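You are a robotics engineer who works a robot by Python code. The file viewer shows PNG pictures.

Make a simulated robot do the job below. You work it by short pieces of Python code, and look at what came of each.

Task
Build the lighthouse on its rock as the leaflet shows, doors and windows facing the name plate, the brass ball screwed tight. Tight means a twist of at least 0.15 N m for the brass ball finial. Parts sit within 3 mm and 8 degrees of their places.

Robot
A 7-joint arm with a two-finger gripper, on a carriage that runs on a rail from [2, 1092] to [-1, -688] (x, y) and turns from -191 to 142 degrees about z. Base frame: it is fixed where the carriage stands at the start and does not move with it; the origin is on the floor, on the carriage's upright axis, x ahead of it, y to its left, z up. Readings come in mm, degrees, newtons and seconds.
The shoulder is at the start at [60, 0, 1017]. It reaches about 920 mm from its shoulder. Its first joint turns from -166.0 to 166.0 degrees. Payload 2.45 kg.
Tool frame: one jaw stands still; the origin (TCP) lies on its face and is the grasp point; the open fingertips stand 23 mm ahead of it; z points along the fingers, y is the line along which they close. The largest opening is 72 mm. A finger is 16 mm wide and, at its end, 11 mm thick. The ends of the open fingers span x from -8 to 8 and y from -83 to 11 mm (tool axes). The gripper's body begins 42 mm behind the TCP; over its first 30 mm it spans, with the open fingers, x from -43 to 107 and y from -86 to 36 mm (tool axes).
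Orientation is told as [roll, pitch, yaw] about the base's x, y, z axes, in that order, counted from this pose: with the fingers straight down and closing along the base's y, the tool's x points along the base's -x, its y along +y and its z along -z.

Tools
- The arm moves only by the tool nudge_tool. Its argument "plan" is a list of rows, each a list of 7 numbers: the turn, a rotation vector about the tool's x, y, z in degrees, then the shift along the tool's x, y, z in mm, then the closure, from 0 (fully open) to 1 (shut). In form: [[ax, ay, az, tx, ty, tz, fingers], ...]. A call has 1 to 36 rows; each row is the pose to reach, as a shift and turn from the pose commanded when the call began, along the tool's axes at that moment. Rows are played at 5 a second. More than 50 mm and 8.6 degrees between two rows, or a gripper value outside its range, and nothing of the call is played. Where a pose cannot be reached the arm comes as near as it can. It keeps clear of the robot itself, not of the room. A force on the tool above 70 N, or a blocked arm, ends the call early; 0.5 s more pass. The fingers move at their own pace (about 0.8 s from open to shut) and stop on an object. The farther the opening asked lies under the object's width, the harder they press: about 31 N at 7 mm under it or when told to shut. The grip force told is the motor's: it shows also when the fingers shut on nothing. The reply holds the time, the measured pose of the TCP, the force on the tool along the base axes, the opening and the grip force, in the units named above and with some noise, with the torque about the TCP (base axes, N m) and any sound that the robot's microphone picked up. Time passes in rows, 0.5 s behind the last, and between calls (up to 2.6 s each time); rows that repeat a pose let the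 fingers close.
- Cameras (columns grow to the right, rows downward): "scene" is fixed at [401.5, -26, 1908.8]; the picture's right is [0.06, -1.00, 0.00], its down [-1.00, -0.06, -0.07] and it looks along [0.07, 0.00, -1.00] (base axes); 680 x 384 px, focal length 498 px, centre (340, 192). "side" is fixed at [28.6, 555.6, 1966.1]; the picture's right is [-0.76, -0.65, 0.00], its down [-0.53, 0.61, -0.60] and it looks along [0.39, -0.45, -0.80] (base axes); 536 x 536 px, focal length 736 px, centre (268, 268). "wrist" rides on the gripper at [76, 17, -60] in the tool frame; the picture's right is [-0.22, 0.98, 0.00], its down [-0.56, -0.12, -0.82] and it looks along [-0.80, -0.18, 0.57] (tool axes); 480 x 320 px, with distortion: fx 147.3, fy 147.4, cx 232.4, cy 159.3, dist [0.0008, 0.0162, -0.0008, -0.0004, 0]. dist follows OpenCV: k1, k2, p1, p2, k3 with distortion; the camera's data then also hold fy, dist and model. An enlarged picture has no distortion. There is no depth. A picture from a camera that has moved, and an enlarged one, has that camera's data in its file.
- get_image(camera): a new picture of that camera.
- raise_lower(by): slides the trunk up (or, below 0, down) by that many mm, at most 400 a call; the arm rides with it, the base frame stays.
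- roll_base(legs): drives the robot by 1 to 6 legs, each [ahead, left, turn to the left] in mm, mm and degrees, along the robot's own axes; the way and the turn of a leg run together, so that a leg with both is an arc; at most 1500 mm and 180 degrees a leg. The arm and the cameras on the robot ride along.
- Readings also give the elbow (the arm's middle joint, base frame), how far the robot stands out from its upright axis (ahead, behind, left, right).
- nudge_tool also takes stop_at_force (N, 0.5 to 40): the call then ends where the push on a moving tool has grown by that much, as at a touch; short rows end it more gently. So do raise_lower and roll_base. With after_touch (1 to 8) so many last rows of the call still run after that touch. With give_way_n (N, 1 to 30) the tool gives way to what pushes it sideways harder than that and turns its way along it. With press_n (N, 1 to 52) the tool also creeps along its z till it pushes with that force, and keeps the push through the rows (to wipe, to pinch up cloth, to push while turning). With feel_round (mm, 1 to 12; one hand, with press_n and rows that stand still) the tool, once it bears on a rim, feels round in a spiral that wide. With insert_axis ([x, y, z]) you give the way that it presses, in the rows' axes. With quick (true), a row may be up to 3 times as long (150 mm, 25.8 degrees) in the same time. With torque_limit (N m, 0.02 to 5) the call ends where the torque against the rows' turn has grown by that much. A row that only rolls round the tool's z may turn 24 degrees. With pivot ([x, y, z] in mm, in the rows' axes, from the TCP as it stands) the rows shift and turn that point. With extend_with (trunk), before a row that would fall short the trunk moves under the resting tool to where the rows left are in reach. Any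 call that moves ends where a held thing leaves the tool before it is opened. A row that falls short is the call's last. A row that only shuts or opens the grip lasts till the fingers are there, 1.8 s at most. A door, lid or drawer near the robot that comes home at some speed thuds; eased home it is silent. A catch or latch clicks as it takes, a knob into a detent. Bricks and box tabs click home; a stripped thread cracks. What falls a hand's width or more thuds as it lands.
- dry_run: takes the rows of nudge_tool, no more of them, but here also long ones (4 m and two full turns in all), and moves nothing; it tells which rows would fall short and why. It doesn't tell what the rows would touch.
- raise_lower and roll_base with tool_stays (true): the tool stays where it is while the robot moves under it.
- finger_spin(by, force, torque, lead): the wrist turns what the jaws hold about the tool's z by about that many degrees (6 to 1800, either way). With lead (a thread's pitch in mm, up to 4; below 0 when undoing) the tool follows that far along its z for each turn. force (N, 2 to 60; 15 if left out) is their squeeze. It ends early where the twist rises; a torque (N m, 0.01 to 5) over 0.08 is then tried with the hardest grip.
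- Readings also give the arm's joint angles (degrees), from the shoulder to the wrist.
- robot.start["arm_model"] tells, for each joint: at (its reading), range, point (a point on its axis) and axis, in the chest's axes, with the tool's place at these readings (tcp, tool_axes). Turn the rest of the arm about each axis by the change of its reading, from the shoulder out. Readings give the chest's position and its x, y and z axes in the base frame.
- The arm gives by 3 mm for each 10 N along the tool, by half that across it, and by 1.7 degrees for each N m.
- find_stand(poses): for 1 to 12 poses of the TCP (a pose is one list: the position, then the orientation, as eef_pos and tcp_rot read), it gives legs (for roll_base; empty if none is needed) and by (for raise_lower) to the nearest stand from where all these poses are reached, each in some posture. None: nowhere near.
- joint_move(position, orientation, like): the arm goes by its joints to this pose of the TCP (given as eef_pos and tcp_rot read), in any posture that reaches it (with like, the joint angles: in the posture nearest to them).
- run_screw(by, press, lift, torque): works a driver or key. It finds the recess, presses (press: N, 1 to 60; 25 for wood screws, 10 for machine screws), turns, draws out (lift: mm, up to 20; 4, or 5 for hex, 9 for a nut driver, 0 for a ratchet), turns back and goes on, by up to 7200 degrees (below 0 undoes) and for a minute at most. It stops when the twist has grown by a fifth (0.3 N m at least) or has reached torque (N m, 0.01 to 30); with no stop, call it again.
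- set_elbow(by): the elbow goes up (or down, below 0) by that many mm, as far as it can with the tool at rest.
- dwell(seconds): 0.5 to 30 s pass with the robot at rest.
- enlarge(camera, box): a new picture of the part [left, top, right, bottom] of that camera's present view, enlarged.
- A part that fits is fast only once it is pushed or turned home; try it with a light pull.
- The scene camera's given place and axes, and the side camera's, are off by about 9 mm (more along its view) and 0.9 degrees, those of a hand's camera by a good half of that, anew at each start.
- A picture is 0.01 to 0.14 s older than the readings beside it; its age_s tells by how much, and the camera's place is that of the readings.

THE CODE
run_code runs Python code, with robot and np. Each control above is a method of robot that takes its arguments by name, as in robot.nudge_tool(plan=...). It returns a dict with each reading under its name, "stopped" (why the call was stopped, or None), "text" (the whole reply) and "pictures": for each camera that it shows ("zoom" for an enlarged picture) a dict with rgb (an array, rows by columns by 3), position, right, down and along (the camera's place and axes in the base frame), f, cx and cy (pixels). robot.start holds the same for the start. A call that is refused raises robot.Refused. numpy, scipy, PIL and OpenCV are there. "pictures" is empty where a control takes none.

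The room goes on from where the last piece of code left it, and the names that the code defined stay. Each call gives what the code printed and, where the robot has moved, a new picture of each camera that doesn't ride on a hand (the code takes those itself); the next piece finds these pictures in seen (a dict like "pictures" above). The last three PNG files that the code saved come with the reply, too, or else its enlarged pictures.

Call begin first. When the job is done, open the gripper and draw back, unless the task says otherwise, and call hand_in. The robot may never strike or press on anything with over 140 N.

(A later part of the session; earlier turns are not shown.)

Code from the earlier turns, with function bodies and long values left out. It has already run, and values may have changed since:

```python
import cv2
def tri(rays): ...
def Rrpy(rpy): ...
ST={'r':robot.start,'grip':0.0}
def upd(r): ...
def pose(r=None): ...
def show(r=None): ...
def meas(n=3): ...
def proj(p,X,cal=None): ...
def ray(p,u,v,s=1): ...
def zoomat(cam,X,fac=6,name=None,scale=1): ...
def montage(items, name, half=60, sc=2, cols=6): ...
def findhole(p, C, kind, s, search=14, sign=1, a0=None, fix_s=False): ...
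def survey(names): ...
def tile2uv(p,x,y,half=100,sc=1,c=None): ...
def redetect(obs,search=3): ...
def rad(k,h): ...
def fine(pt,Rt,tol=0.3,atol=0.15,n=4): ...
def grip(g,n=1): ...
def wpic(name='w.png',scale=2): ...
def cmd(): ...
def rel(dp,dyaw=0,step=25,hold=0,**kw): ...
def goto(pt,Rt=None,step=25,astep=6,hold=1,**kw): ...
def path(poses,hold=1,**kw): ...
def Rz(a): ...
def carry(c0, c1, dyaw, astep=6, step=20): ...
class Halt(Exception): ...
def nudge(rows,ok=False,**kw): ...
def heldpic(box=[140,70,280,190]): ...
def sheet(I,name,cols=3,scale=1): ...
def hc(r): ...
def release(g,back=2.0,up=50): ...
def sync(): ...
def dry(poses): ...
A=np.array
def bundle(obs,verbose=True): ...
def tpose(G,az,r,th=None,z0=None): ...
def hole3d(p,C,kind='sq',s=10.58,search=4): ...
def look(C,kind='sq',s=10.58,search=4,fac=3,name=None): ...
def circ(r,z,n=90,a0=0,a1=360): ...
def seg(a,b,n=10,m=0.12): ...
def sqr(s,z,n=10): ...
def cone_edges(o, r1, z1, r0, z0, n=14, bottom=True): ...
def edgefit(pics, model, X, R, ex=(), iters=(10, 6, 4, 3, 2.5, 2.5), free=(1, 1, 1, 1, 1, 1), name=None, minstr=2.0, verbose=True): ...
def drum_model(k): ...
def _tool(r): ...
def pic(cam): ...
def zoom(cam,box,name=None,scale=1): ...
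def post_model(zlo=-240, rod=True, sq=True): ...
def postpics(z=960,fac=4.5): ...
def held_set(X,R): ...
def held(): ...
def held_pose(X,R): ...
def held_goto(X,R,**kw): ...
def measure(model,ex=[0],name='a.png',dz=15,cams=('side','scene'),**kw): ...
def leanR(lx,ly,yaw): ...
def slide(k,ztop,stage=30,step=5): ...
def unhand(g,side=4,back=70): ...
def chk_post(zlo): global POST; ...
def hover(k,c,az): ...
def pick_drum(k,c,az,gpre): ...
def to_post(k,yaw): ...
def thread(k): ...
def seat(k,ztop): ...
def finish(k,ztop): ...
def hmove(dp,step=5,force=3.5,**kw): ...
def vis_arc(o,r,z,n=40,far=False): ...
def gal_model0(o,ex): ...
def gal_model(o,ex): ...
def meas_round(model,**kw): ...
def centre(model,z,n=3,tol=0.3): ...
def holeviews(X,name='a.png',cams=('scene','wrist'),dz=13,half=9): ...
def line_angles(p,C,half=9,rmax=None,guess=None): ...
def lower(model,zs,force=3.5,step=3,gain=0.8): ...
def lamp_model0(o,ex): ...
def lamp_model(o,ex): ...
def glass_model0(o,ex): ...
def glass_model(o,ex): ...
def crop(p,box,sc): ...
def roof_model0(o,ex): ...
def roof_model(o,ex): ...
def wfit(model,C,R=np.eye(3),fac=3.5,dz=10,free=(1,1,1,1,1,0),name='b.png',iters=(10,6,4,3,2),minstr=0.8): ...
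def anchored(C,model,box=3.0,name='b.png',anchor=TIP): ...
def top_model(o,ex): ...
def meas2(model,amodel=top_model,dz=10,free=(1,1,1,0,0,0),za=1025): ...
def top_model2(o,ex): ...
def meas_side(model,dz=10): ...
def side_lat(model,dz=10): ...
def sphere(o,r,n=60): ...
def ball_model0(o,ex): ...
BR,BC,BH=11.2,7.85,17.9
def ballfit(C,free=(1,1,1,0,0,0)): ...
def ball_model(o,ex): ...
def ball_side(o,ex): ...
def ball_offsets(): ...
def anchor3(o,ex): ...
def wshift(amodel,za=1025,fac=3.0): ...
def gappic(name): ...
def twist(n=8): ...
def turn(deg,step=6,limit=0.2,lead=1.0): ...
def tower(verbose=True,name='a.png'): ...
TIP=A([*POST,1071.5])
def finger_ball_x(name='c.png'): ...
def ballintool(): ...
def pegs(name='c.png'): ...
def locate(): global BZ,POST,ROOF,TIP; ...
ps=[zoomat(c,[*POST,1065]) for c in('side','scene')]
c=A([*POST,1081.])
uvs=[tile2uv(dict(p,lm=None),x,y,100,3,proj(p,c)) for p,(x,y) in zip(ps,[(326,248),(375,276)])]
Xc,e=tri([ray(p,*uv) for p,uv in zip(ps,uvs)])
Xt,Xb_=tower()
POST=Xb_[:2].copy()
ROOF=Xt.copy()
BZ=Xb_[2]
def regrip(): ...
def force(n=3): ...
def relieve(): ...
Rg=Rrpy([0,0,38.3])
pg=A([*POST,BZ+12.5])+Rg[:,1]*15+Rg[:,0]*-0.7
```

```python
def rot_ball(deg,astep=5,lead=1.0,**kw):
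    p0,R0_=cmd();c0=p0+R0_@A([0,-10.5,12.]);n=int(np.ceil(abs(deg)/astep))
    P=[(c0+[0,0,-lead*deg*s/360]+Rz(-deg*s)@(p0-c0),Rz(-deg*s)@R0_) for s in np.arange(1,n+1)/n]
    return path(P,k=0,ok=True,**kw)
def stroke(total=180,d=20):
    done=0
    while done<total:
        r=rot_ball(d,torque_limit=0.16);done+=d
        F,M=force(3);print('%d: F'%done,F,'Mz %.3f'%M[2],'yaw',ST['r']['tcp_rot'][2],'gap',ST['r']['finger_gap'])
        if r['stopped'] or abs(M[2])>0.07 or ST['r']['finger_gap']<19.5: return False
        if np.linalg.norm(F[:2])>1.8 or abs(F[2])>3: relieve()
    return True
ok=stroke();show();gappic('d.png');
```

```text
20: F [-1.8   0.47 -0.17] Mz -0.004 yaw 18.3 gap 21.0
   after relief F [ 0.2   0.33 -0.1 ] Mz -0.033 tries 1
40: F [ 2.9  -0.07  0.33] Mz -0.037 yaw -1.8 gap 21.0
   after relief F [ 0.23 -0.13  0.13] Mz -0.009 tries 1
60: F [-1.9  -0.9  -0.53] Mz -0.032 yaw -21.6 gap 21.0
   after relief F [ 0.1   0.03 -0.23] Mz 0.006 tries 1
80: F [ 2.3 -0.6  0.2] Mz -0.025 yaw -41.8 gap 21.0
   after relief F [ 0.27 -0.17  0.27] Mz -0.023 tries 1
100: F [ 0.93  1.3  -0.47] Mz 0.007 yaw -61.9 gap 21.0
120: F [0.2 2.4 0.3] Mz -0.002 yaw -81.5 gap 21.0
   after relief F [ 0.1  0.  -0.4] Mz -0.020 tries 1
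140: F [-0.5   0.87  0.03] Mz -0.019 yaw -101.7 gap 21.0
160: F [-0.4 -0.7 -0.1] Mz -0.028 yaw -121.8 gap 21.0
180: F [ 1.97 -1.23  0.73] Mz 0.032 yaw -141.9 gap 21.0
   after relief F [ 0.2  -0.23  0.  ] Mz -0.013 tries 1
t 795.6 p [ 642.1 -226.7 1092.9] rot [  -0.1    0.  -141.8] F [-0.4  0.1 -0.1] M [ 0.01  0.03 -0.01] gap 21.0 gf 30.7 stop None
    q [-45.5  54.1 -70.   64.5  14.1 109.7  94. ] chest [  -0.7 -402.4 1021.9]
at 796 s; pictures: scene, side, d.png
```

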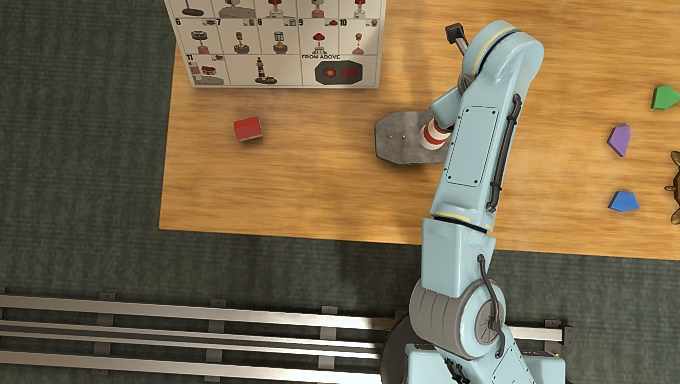

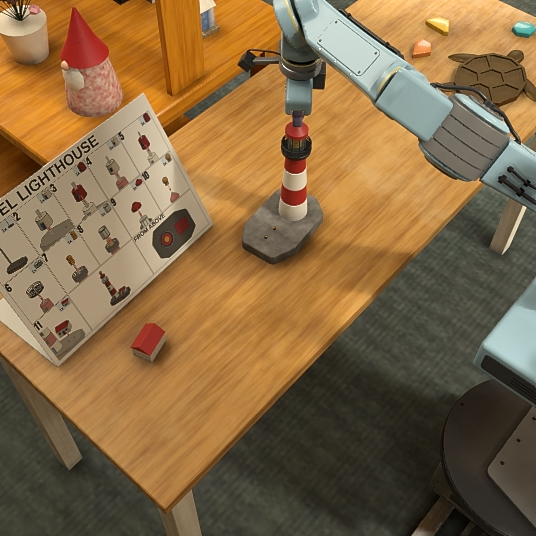

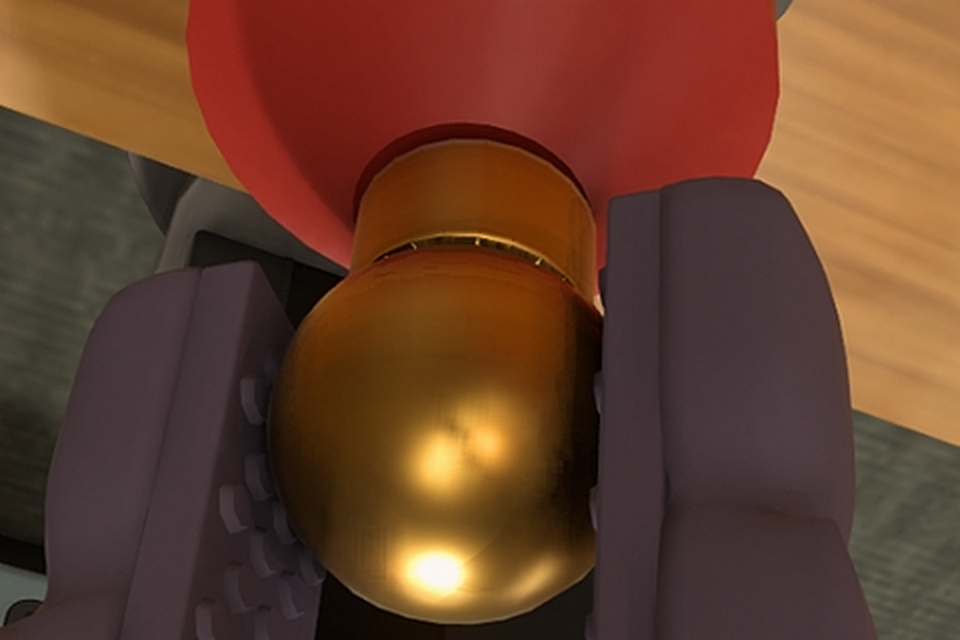

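```python
import inspect
print(force(2)); print(cmd()[0], ST['r']['tcp_rot'])
grip(0.57,2)
p,R=cmd(); rel(R@A([0,4.3,0]),hold=1,k=0)
p,R=cmd(); c0=p+R@A([0,-15,0]); print('c0',c0)
carry(c0,c0,180,astep=8)
show()
BZ-=0.5
gappic('a.png')
```

```text
(array([ 0.5 , -0.25, -0.35]), array([-0.02,  0.02, -0.01]))
[ 642.97 -226.74 1094.41] [-0.1, 0.0, -141.8]
c0 [ 636.34 -218.34 1094.41]
t 803.5 p [ 626.2 -206.1 1093.6] rot [ 0.  -0.1 38.3] F [ 0.1 -0.3  0.3] M [ 0.   -0.02 -0.02] gap 30.7 gf 0.0 stop None
    q [-30.2  38.8 -21.5  67.2 -13.4  91.1 -55.2] chest [  -0.7 -401.2 1020.8]
at 804 s; pictures: scene, side, a.png
```

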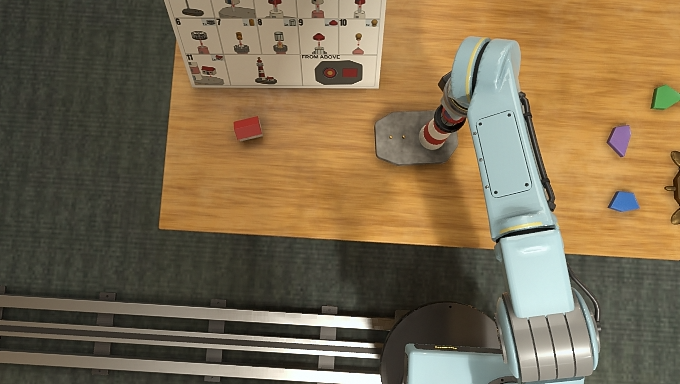

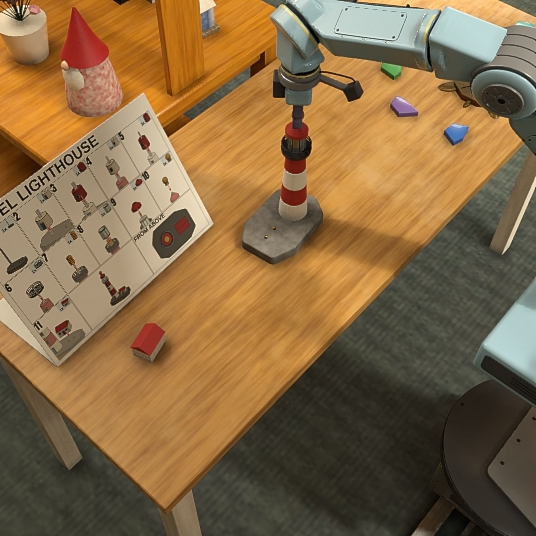

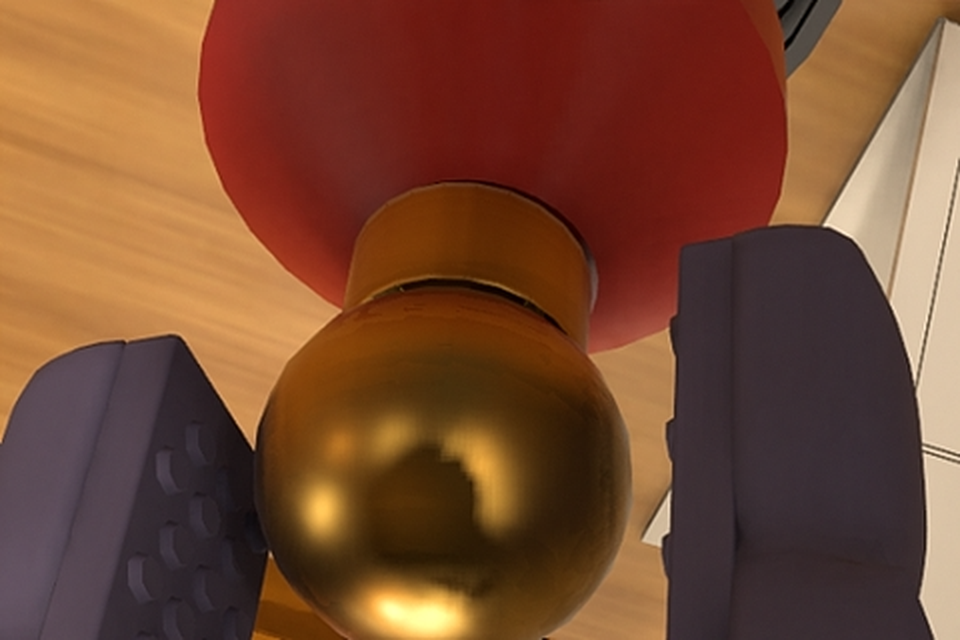

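```python
regrip(); print(ST['r']['finger_gap'], cmd()[0])
ok=stroke(180,20); print(ok); show()
```

```text
finger x 0.15 (width 17.1) ball x 0.96 -> offset 0.81 ball [ 634.97 -218.43 1081.97]
   ball in tool [  2.79 -15.61  10.37] at x=1.2: [  1.2  -16.36  11.96]
finger x 0.10 (width 17.0) ball x 0.27 -> offset 0.17 ball [ 634.94 -218.39 1081.97]
   ball in tool [  2.33 -11.78  10.28] at x=1.2: [  1.2  -12.25  11.4 ]
   after relief F [ 1.   -0.97  0.17] Mz -0.005 tries 2
20.6 [ 628.97 -210.39 1094.04]
20: F [ 1.13  0.43 -0.03] Mz -0.019 yaw 18.2 gap 20.6
40: F [ 1.1 -0.1  0.2] Mz -0.005 yaw -1.9 gap 20.6
60: F [ 0.5   0.07 -0.1 ] Mz -0.031 yaw -21.8 gap 20.6
80: F [ 0.63  0.27 -0.2 ] Mz -0.036 yaw -41.9 gap 20.6
100: F [-0.13 -0.3  -0.03] Mz -0.025 yaw -61.5 gap 20.6
120: F [ 0.27  1.63 -0.2 ] Mz 0.007 yaw -81.5 gap 20.6
140: F [-0.77 -1.23  0.23] Mz -0.021 yaw -101.7 gap 20.6
160: F [-0.27 -0.7  -0.37] Mz -0.038 yaw -121.5 gap 20.6
180: F [-1.17 -0.73  0.03] Mz -0.028 yaw -141.6 gap 20.6
True
t 836.2 p [ 642.6 -228.  1093.1] rot [  -0.1   -0.2 -141.6] F [-1.  -0.3  0.3] M [ 0.01 -0.02 -0.02] gap 20.6 gf 30.9 stop None
    q [-45.6  54.3 -70.5  64.4  14.1 110.3  93.6] chest [  -0.8 -401.2 1020.8]
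at 836 s; pictures: scene, side, c.png, b.png
```

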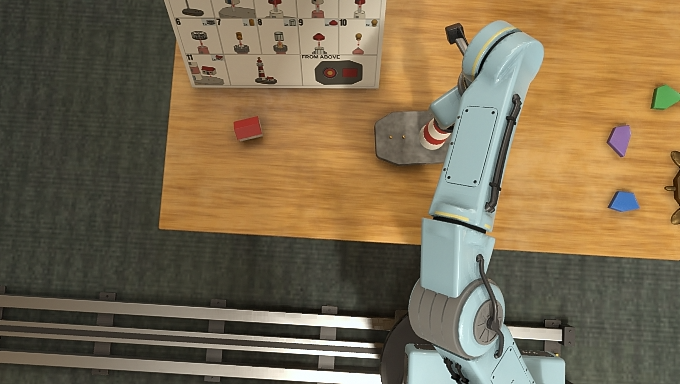

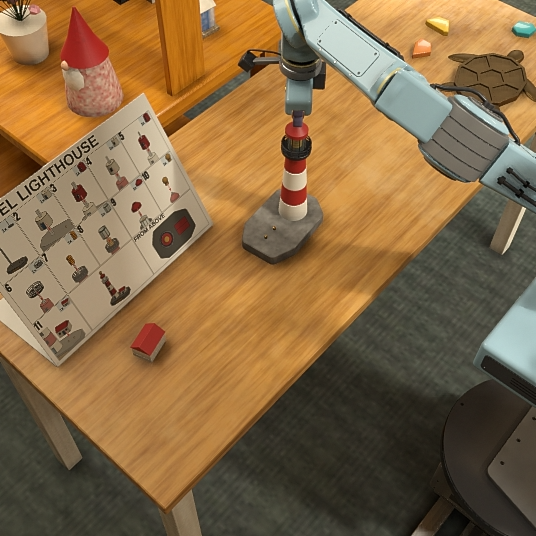

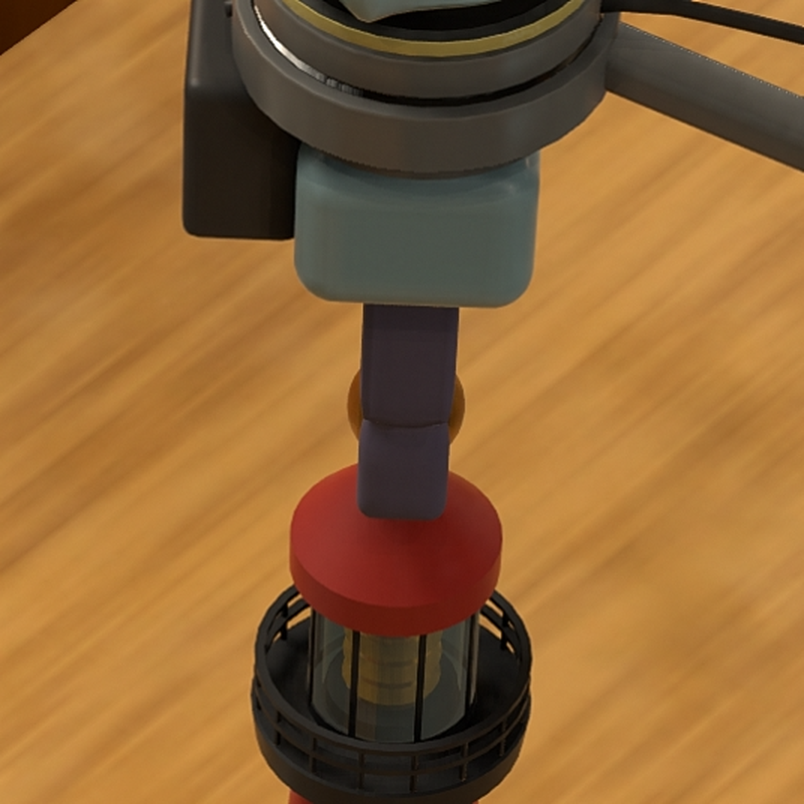

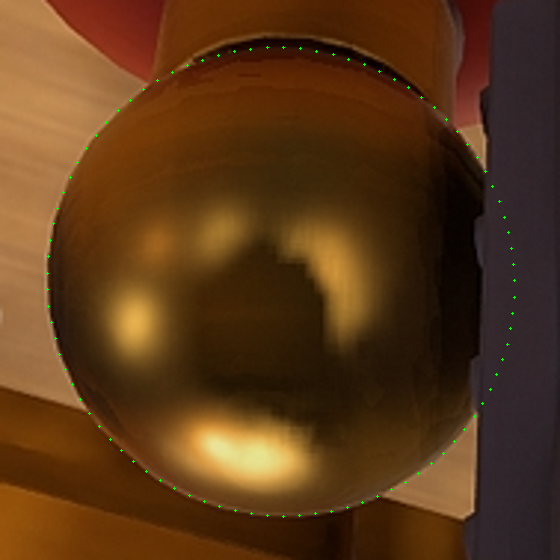

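```python
def back180(deg=180):
    global BZ
    grip(0.57,2)
    p,R=cmd(); rel(R@A([0,4.3,0]),hold=1,k=0)
    p,R=cmd(); c0=p+R@A([0,-15,0]); print('c0',c0)
    carry(c0,c0,deg,astep=8)
    BZ-=deg/360
back180(); show(); gappic('a.png')
regrip(); print(ST['r']['finger_gap'], cmd()[0])
ok=stroke(180,20); print(ok); show()
```

```text
c0 [ 635.38 -218.46 1093.54]
t 843.3 p [ 627.1 -206.4 1094. ] rot [ 0.  -0.2 38. ] F [ 0.5 -0.6 -1. ] M [0.   0.   0.02] gap 30.7 gf 0.0 stop None
    q [-29.7  38.6 -20.4  67.4 -13.8  90.8 -54.5] chest [  -0.8 -401.1 1020.3]
finger x 0.05 (width 17.1) ball x 0.79 -> offset 0.74 ball [ 634.9  -218.36 1081.47]
   ball in tool [  2.63 -15.82  10.42] at x=1.2: [  1.2  -16.5   11.84]
finger x 0.50 (width 17.0) ball x 0.15 -> offset -0.35 ball [ 634.93 -218.38 1081.47]
   ball in tool [  1.34 -11.71   9.67] at x=1.2: [  1.2  -11.77   9.81]
   after relief F [ 0.2  -0.47 -0.3 ] Mz -0.049 tries 2
20.7 [ 628.59 -210.89 1093.74]
20: F [ 1.   -0.07  0.37] Mz -0.013 yaw 18.2 gap 20.7
40: F [ 0.53 -0.8   0.3 ] Mz -0.002 yaw -1.8 gap 20.7
60: F [0.7  0.4  0.07] Mz -0.005 yaw -22.0 gap 20.7
80: F [ 0.47  0.47 -0.17] Mz -0.040 yaw -41.9 gap 20.7
100: F [1.87 1.73 0.23] Mz 0.000 yaw -62.0 gap 20.7
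   after relief F [ 0.07  0.3  -0.13] Mz -0.021 tries 1
120: F [0.43 1.33 0.3 ] Mz -0.020 yaw -82.1 gap 20.7
140: F [-1.3   0.93  0.07] Mz -0.016 yaw -101.7 gap 20.7
160: F [-0.33 -0.77  0.5 ] Mz -0.009 yaw -121.7 gap 20.7
180: F [ 2.43 -1.53  0.7 ] Mz 0.033 yaw -142.1 gap 20.7
   after relief F [ 0.4  -0.17 -0.37] Mz -0.031 tries 1
True
t 883.4 p [ 644.2 -227.9 1092.6] rot [   0.    -0.4 -142. ] F [ 0.7 -0.1  0.1] M [-0.01 -0.01 -0.06] gap 20.7 gf 31.1 stop None
    q [-45.3  53.9 -69.4  64.   13.3 110.1  94.5] chest [  -0.6 -402.8 1019.6]
at 883 s; pictures: scene, side, a.png, c.png, b.png
```

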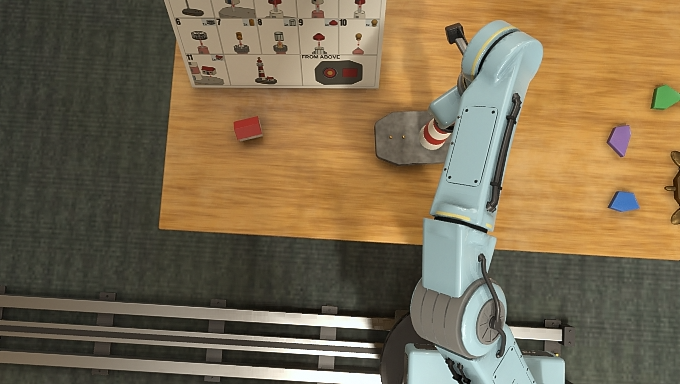

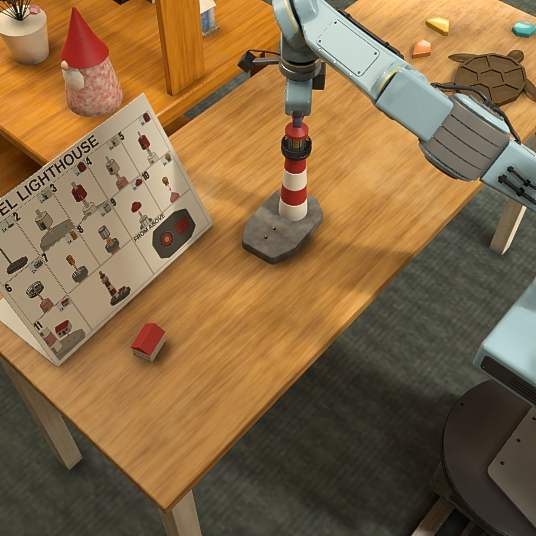

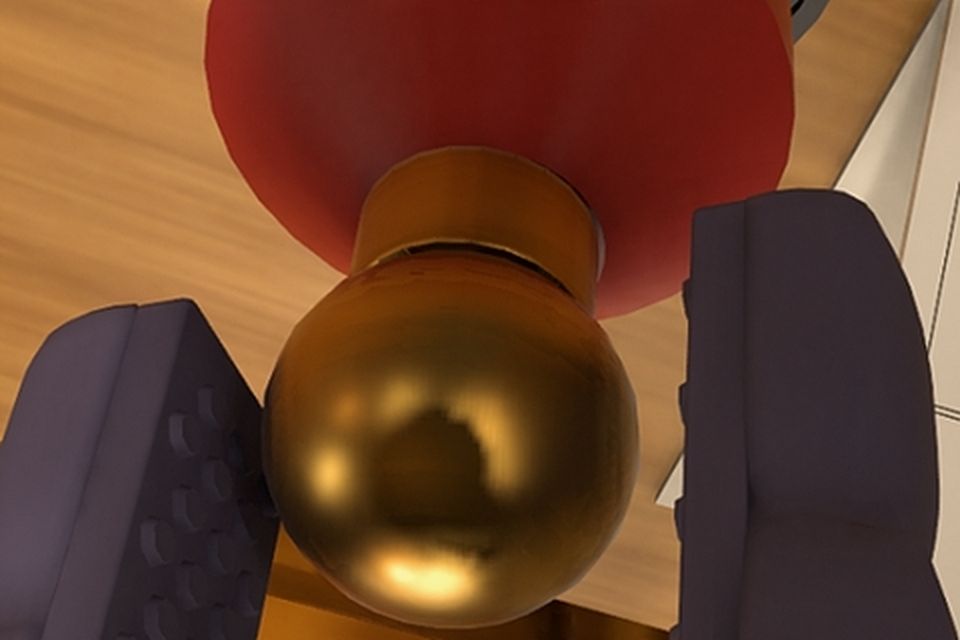

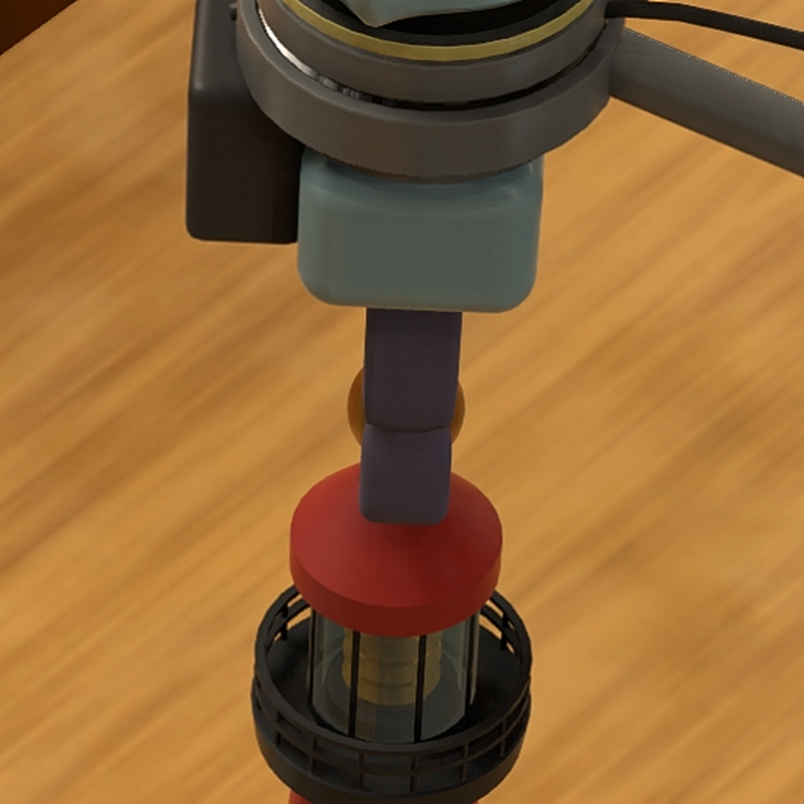

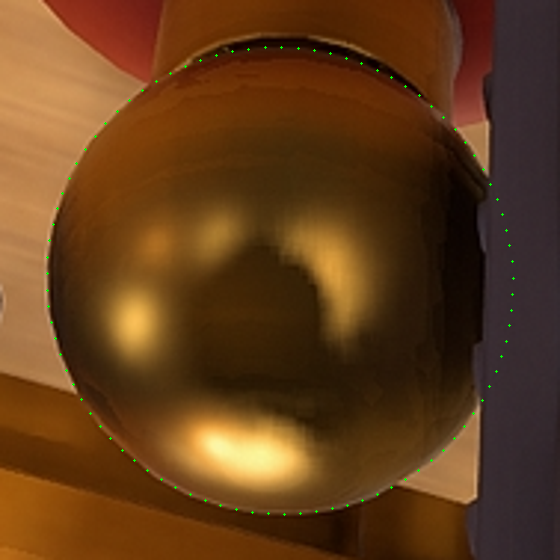

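```python
back180(); show(); gappic('a.png')
regrip(); print(ST['r']['finger_gap'], cmd()[0])
ok=stroke(180,10); print(ok); show()
```

```text
c0 [ 635.59 -218.77 1093.33]
t 890.5 p [ 626.2 -207.  1091.8] rot [-0.2 -0.1 38.1] F [ 0.9 -0.3 -0.7] M [ 0.04 -0.02  0.  ] gap 31.1 gf 0.0 stop None
    q [-29.8  38.6 -20.6  67.3 -14.   90.8 -54.6] chest [  -0.7 -401.4 1020.1]
finger x -0.65 (width 17.1) ball x 0.30 -> offset 0.95 ball [ 634.8  -218.31 1080.97]
   ball in tool [  2.77 -15.24  10.65] at x=1.2: [  1.2  -15.98  12.22]
finger x -0.45 (width 16.9) ball x -0.51 -> offset -0.06 ball [ 634.84 -218.35 1080.97]
   ball in tool [  1.76 -12.23  10.56] at x=1.2: [  1.2  -12.47  11.11]
   after relief F [ 0.93 -0.67  0.1 ] Mz -0.020 tries 2
20.8 [ 628.39 -210.71 1092.49]
10: F [-0.13  0.43  0.1 ] Mz 0.016 yaw 28.0 gap 20.8
20: F [2.37 0.3  0.33] Mz -0.008 yaw 18.0 gap 20.8
   after relief F [1.53 0.2  0.4 ] Mz 0.004 tries 0
30: F [ 1.13  0.57 -0.27] Mz -0.006 yaw 7.9 gap 20.8
40: F [ 1.5 -0.2  0.4] Mz -0.009 yaw -1.8 gap 20.8
50: F [-0.4   0.4  -0.17] Mz 0.002 yaw -12.1 gap 20.8
60: F [ 1.4   2.6  -0.67] Mz -0.017 yaw -21.9 gap 20.8
   after relief F [-1.07  0.43 -0.27] Mz 0.005 tries 1
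70: F [ 0.1  -0.43  0.13] Mz -0.033 yaw -32.1 gap 20.8
80: F [-0.43 -0.3  -0.17] Mz -0.012 yaw -42.0 gap 20.8
90: F [ 0.1  -0.9   0.03] Mz 0.029 yaw -51.9 gap 20.8
100: F [ 1.1   0.97 -0.4 ] Mz 0.007 yaw -62.0 gap 20.8
110: F [ 0.43  1.23 -0.1 ] Mz 0.008 yaw -71.8 gap 20.8
120: F [-0.97  2.77  0.  ] Mz 0.023 yaw -82.2 gap 20.8
   after relief F [-0.87 -0.2   0.17] Mz -0.037 tries 2
130: F [-2.07 -2.43  0.3 ] Mz 0.017 yaw -91.9 gap 20.8
   after relief F [-1.3  -0.27  0.27] Mz -0.003 tries 1
140: F [1.8  1.53 0.3 ] Mz 0.030 yaw -101.8 gap 20.8
   after relief F [-1.63  0.03 -0.07] Mz 0.007 tries 2
150: F [ 2.2  -1.9  -0.03] Mz 0.040 yaw -112.0 gap 20.8
   after relief F [-0.27 -0.07  0.13] Mz -0.022 tries 2
160: F [1.83 1.3  0.63] Mz 0.015 yaw -121.8 gap 20.8
   after relief F [-1.17 -1.   -0.37] Mz -0.009 tries 1
170: F [ 0.8  -1.83  0.37] Mz -0.015 yaw -131.9 gap 20.8
   after relief F [ 0.13 -1.43 -0.4 ] Mz -0.027 tries 1
180: F [-0.7  -2.17 -0.47] Mz 0.053 yaw -142.1 gap 20.8
   after relief F [-2.2  -0.17  0.  ] Mz -0.029 tries 2
True
t 983.8 p [ 642.6 -227.6 1092.8] rot [  -0.2   -0.3 -142. ] F [ 2.5 -0.2  0.3] M [-0.07 -0.01 -0.03] gap 20.8 gf 31.1 stop None
    q [-45.5  53.8 -69.6  64.4  13.5 110.   94.4] chest [  -0.3 -401.4 1020. ]
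at 984 s; pictures: scene, side, a.png, c.png, b.png
```

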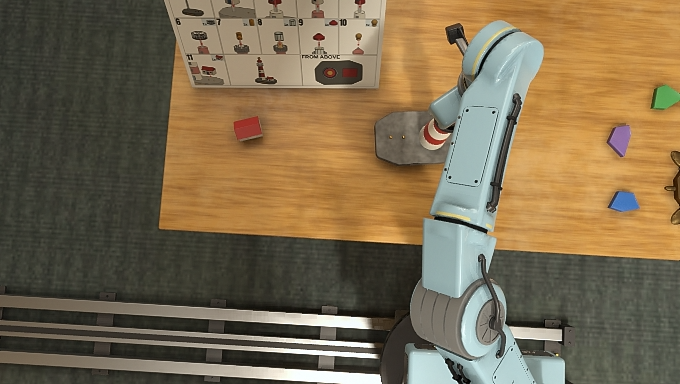

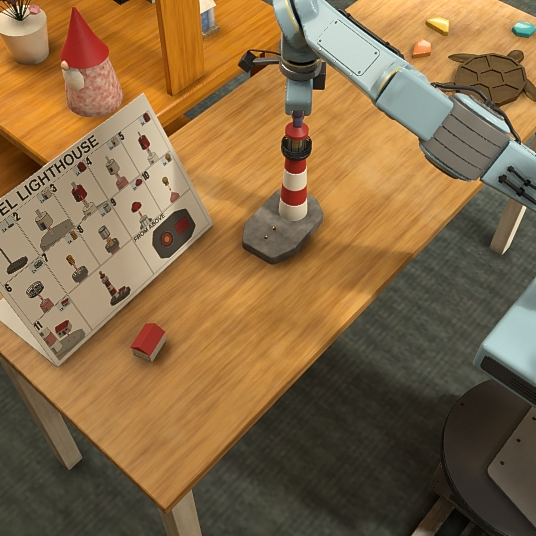

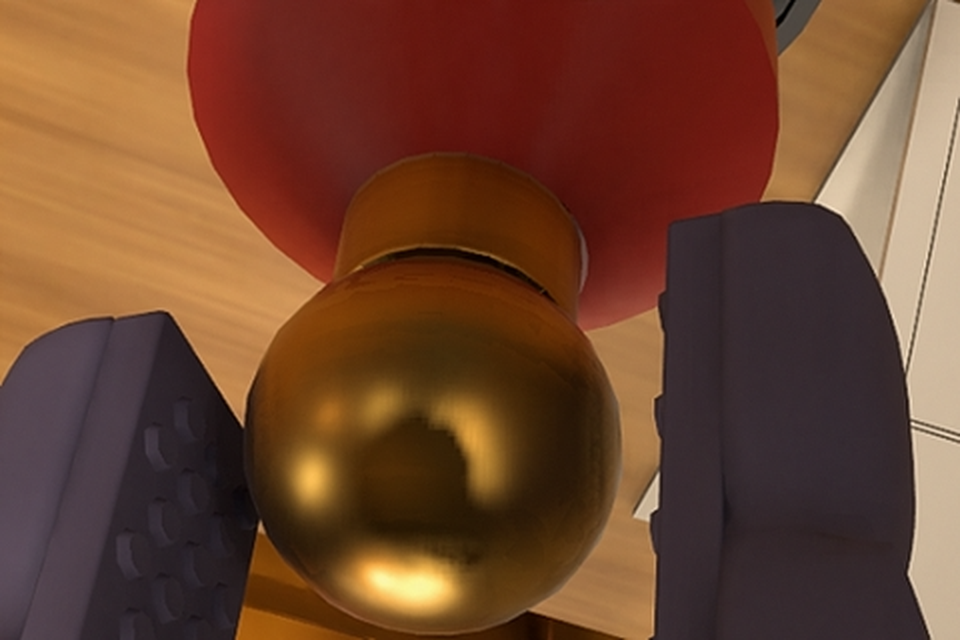

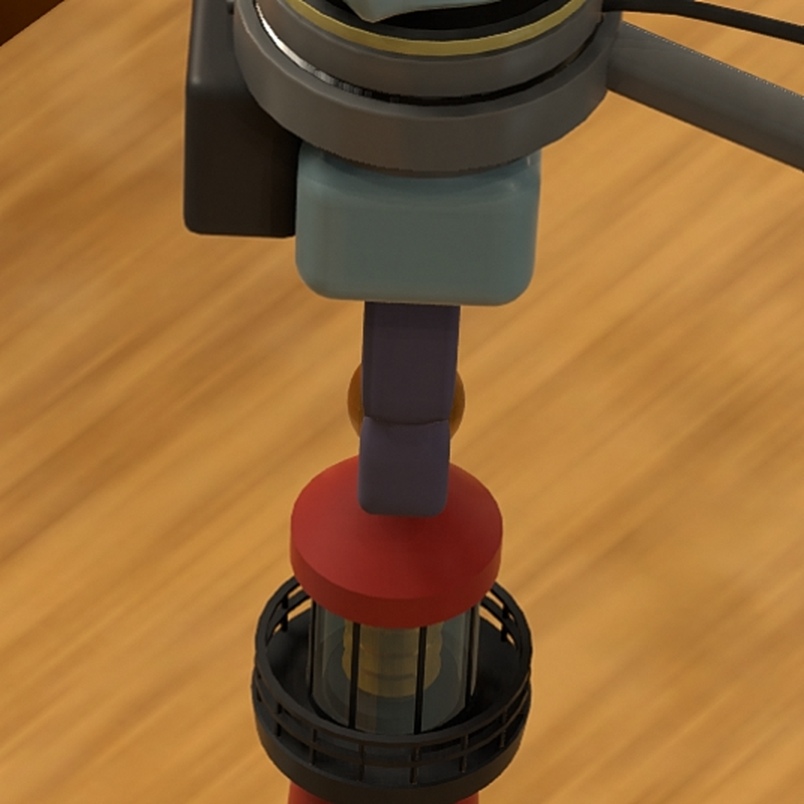

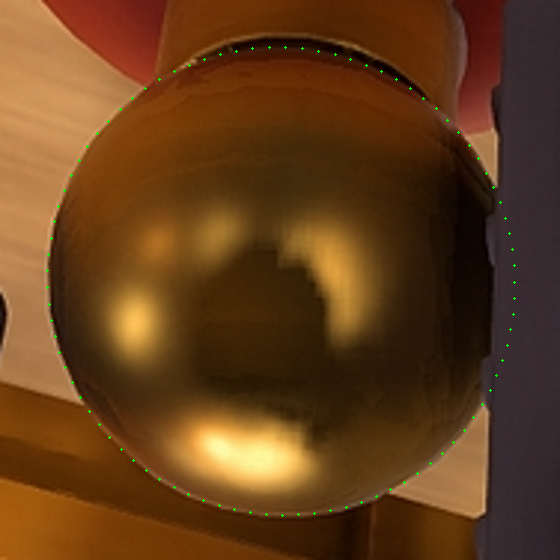

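```python
back180(); show(); g=gappic('c.png')
rel([0,0,48]); goto([560,-400,1142])
Xt,Xb=tower(); print(Xt,Xb,Xb[2]-Xt[2])
z=zoomat('side',[*POST,1070],6,'b.png',2)
```

```text
c0 [ 635.08 -218.94 1091.82]
t 991.4 p [ 625.5 -207.1 1091.7] rot [-0.1  0.3 38.4] F [-0.3  0.4  0.4] M [-0.01  0.02 -0.02] gap 30.8 gf 0.1 stop None
    q [-29.6  38.5 -20.   67.7 -14.2  90.5 -54.5] chest [  -0.7 -401.4 1020. ]
fit X [ 635.34 -218.53 1062.24] axis lean(deg) x,y [0. 0.] yaw 0.00 ex [] med res 0.31 n 301
fit X [ 634.75 -218.45 1080.53] axis lean(deg) x,y [0. 0.] yaw 0.00 ex [] med res 0.40 n 161
[ 635.34 -218.53 1062.24] [ 634.75 -218.45 1080.53] 18.293262834690495
at 995 s; pictures: scene, side, c.png, a.png, b.png
```

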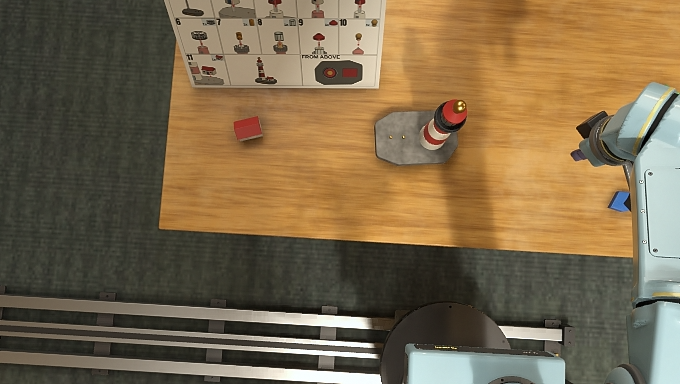

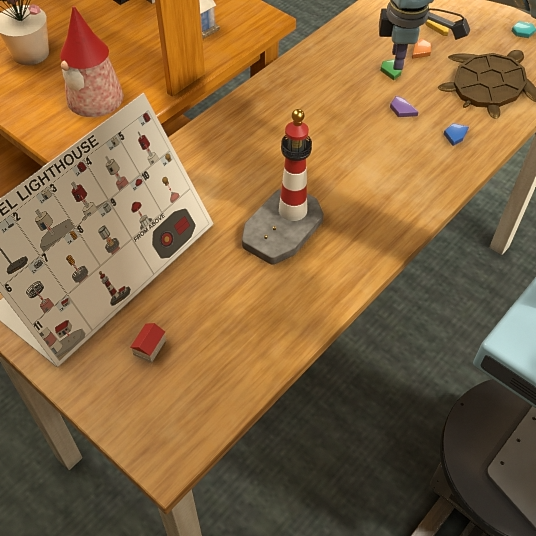

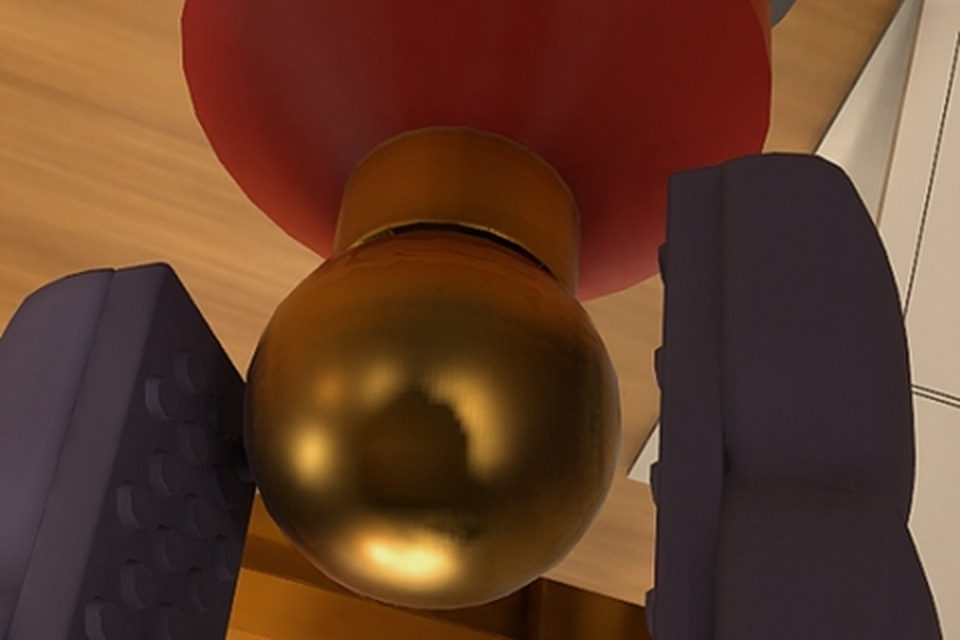

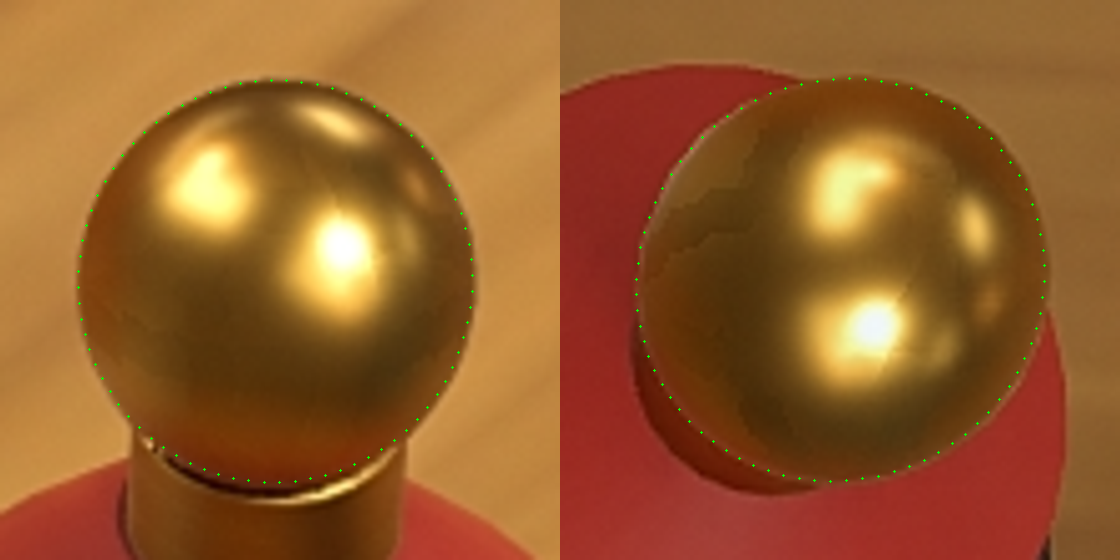

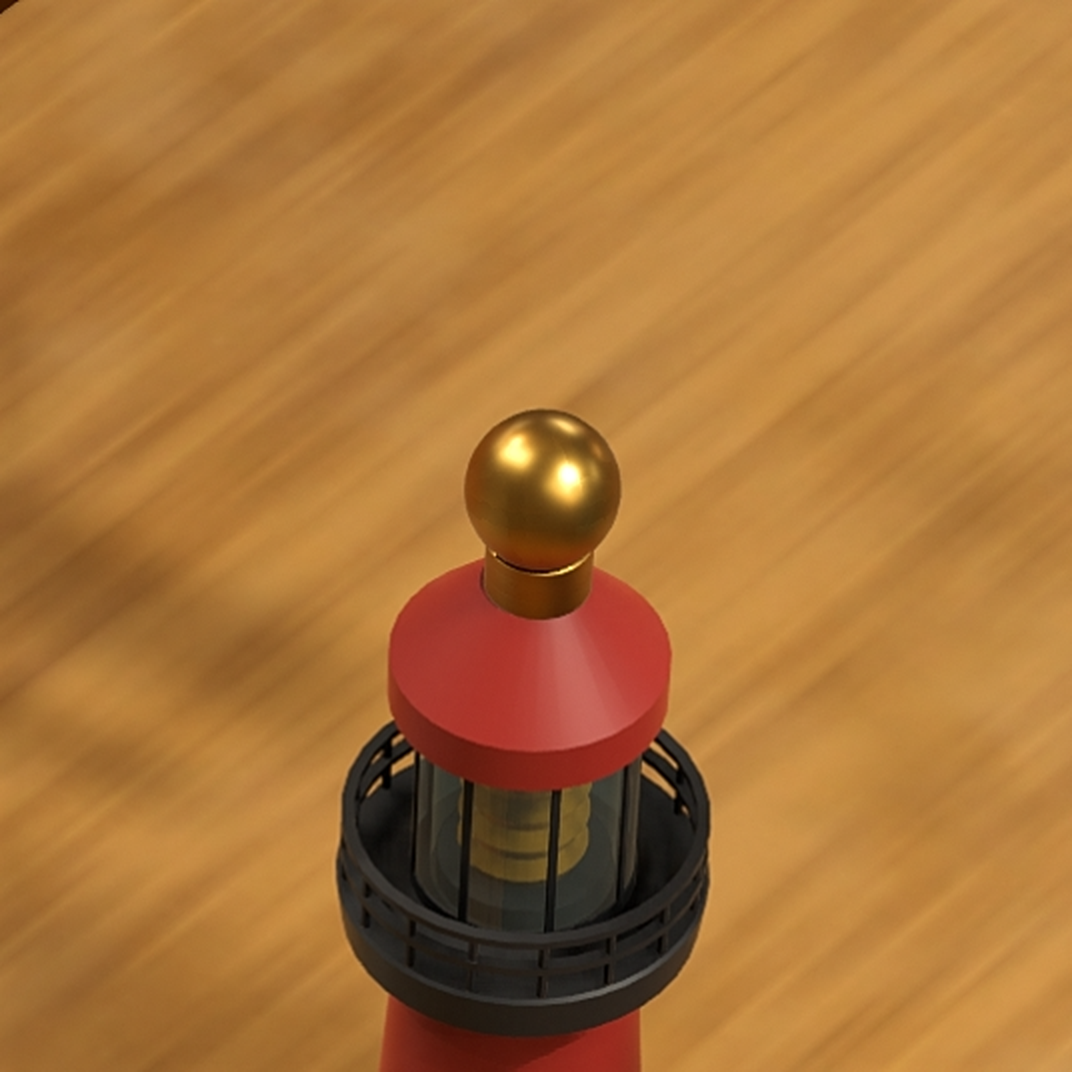

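```python
POST=A([634.8,-218.4]); ROOF=Xt; BZ=1080.5
R=Rrpy([0,0,38.3]); pg=A([*POST,BZ+12.5])+R[:,1]*15
goto(pg+[0,0,45],R); goto(pg,R,step=10,stop_at_force=4)
regrip(); print(ST['r']['finger_gap'], cmd()[0])
ok=stroke(180,15); print(ok); show()
```

```text
finger x 0.35 (width 17.1) ball x 0.36 -> offset 0.01 ball [ 634.62 -218.36 1080.5 ]
   ball in tool [  1.82 -16.45  10.57] at x=1.2: [  1.2  -16.74  11.18]
finger x 0.95 (width 17.1) ball x 0.35 -> offset -0.60 ball [ 634.64 -218.39 1080.5 ]
   ball in tool [  1.27 -12.54  11.06] at x=1.2: [  1.2  -12.57  11.14]
finger x 0.60 (width 17.0) ball x 0.86 -> offset 0.26 ball [ 634.61 -218.35 1080.5 ]
   ball in tool [  2.16 -11.87  11.06] at x=1.2: [  1.2  -12.27  12.02]
   after relief F [ 0.6  -0.63  0.3 ] Mz 0.002 tries 1
20.9 [ 629.19 -210.16 1092.88]
15: F [ 0.5 -2.5  0.2] Mz 0.022 yaw 23.3 gap 20.9
   after relief F [ 0.   -0.53 -0.03] Mz -0.008 tries 1
30: F [-2.03 -0.13 -0.5 ] Mz 0.015 yaw 8.5 gap 20.9
   after relief F [ 3.23 -0.1  -0.03] Mz -0.037 tries 2
45: F [ 0.7  -0.77  0.3 ] Mz 0.015 yaw -6.7 gap 20.9
60: F [ 0.4  -1.07 -0.1 ] Mz 0.055 yaw -21.5 gap 20.9
75: F [ 0.17 -1.17 -0.27] Mz 0.018 yaw -36.6 gap 20.9
90: F [ 0.2  -1.53  0.57] Mz 0.043 yaw -51.6 gap 20.9
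105: F [-0.33  1.97 -0.3 ] Mz 0.064 yaw -66.6 gap 20.9
   after relief F [-0.73  0.17 -0.5 ] Mz 0.051 tries 1
STOPPED: stopped in row 4: the torque grew by the amount asked; the commanded pose is now the measured one
120: F [ 0.3  -0.23  0.1 ] Mz 0.007 yaw -81.1 gap 20.9
False
t 1047.3 p [ 645.4 -217.9 1094. ] rot [  0.1   0.  -81.1] F [ 0.4 -0.4  1. ] M [-0.01 -0.04  0.01] gap 20.9 gf 31.1 stop None
    q [-40.5  47.8 -51.5  62.7   4.3 101.3  45.9] chest [  -0.9 -401.5 1020.4]
at 1047 s; pictures: scene, side, c.png, b.png
```

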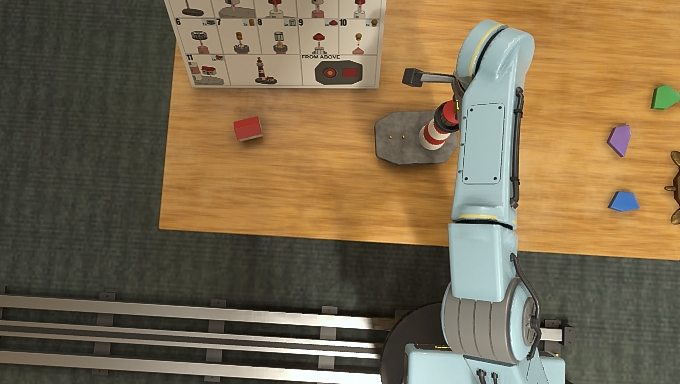

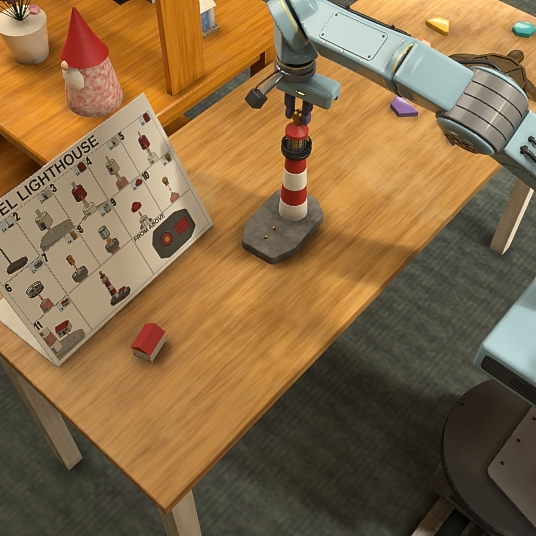

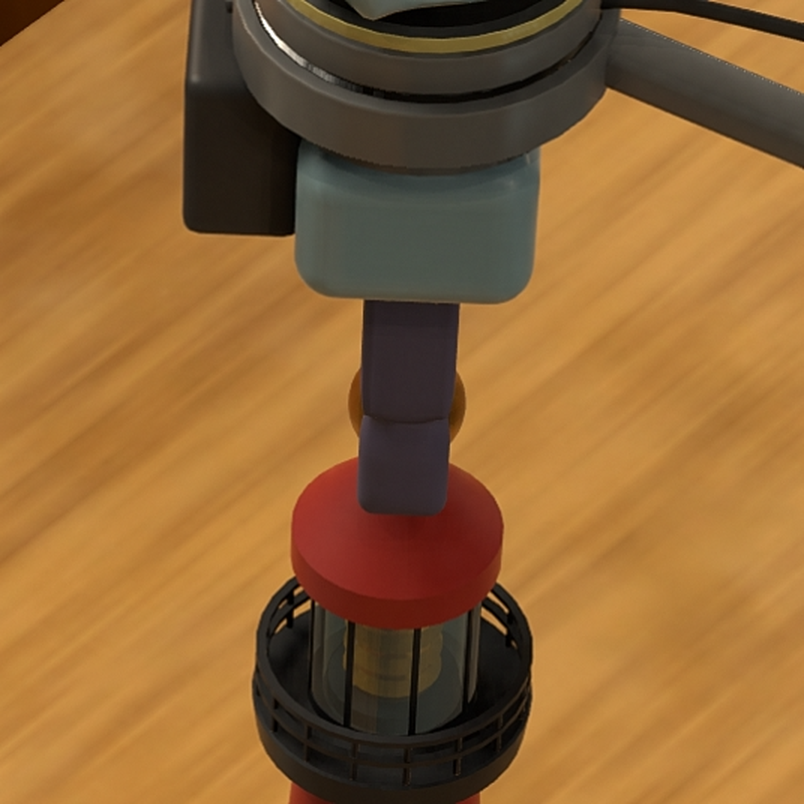

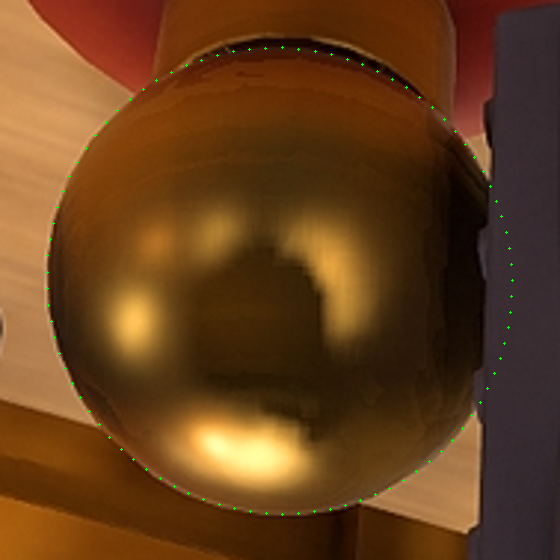

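```python
twist(8)
z1=zoomat('side',[*POST,1040],6,'a.png',1.6)
z2=zoomat('side',[*POST,900],4,'b.png',1.6)
z3=zoomat('scene',[630,-180,828],5,'c.png',1.6)
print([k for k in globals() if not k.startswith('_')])
```

```text
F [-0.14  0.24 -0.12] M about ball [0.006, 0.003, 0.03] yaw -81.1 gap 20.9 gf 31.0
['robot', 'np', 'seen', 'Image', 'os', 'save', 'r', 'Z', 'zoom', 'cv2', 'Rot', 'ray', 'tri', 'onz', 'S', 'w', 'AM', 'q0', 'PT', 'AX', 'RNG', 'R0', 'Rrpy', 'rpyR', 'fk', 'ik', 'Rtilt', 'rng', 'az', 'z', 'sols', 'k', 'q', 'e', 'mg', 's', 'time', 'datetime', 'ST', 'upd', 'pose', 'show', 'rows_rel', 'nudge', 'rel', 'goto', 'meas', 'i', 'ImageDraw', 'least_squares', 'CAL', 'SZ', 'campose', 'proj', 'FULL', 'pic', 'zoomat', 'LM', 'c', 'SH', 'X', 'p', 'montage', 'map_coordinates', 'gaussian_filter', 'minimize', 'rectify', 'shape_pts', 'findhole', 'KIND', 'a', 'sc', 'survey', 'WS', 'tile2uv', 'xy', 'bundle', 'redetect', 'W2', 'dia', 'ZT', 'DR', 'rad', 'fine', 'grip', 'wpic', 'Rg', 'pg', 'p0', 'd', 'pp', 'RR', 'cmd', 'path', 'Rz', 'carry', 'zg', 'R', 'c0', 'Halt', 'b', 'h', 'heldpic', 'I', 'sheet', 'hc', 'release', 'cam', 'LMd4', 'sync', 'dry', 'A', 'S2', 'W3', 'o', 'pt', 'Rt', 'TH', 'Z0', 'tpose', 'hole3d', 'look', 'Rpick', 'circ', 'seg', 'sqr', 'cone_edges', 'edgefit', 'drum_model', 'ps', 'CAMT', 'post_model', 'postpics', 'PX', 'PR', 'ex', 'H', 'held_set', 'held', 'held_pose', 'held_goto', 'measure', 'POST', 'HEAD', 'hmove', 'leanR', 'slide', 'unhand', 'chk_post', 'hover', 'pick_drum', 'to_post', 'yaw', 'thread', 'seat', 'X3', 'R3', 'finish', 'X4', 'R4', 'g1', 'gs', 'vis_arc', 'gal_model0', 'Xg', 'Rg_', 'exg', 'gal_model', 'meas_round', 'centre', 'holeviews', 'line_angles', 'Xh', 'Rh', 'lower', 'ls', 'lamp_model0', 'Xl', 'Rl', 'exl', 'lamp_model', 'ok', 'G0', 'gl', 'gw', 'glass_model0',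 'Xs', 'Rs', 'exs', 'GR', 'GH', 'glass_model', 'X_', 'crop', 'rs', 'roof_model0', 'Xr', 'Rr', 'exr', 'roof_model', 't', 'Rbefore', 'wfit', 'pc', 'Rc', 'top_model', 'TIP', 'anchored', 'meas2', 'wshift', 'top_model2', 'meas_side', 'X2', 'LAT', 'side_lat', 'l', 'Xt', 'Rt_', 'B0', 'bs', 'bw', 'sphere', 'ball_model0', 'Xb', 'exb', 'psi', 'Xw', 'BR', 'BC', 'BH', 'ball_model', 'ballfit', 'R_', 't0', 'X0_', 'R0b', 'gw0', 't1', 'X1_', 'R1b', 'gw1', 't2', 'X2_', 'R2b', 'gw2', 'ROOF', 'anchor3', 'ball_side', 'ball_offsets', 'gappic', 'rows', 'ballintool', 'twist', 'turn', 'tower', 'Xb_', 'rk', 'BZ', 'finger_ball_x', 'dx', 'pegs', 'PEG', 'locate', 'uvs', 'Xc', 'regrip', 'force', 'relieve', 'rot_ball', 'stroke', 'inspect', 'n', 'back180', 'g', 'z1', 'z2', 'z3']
at 1051 s; pictures: scene, side, a.png, b.png, c.png
```

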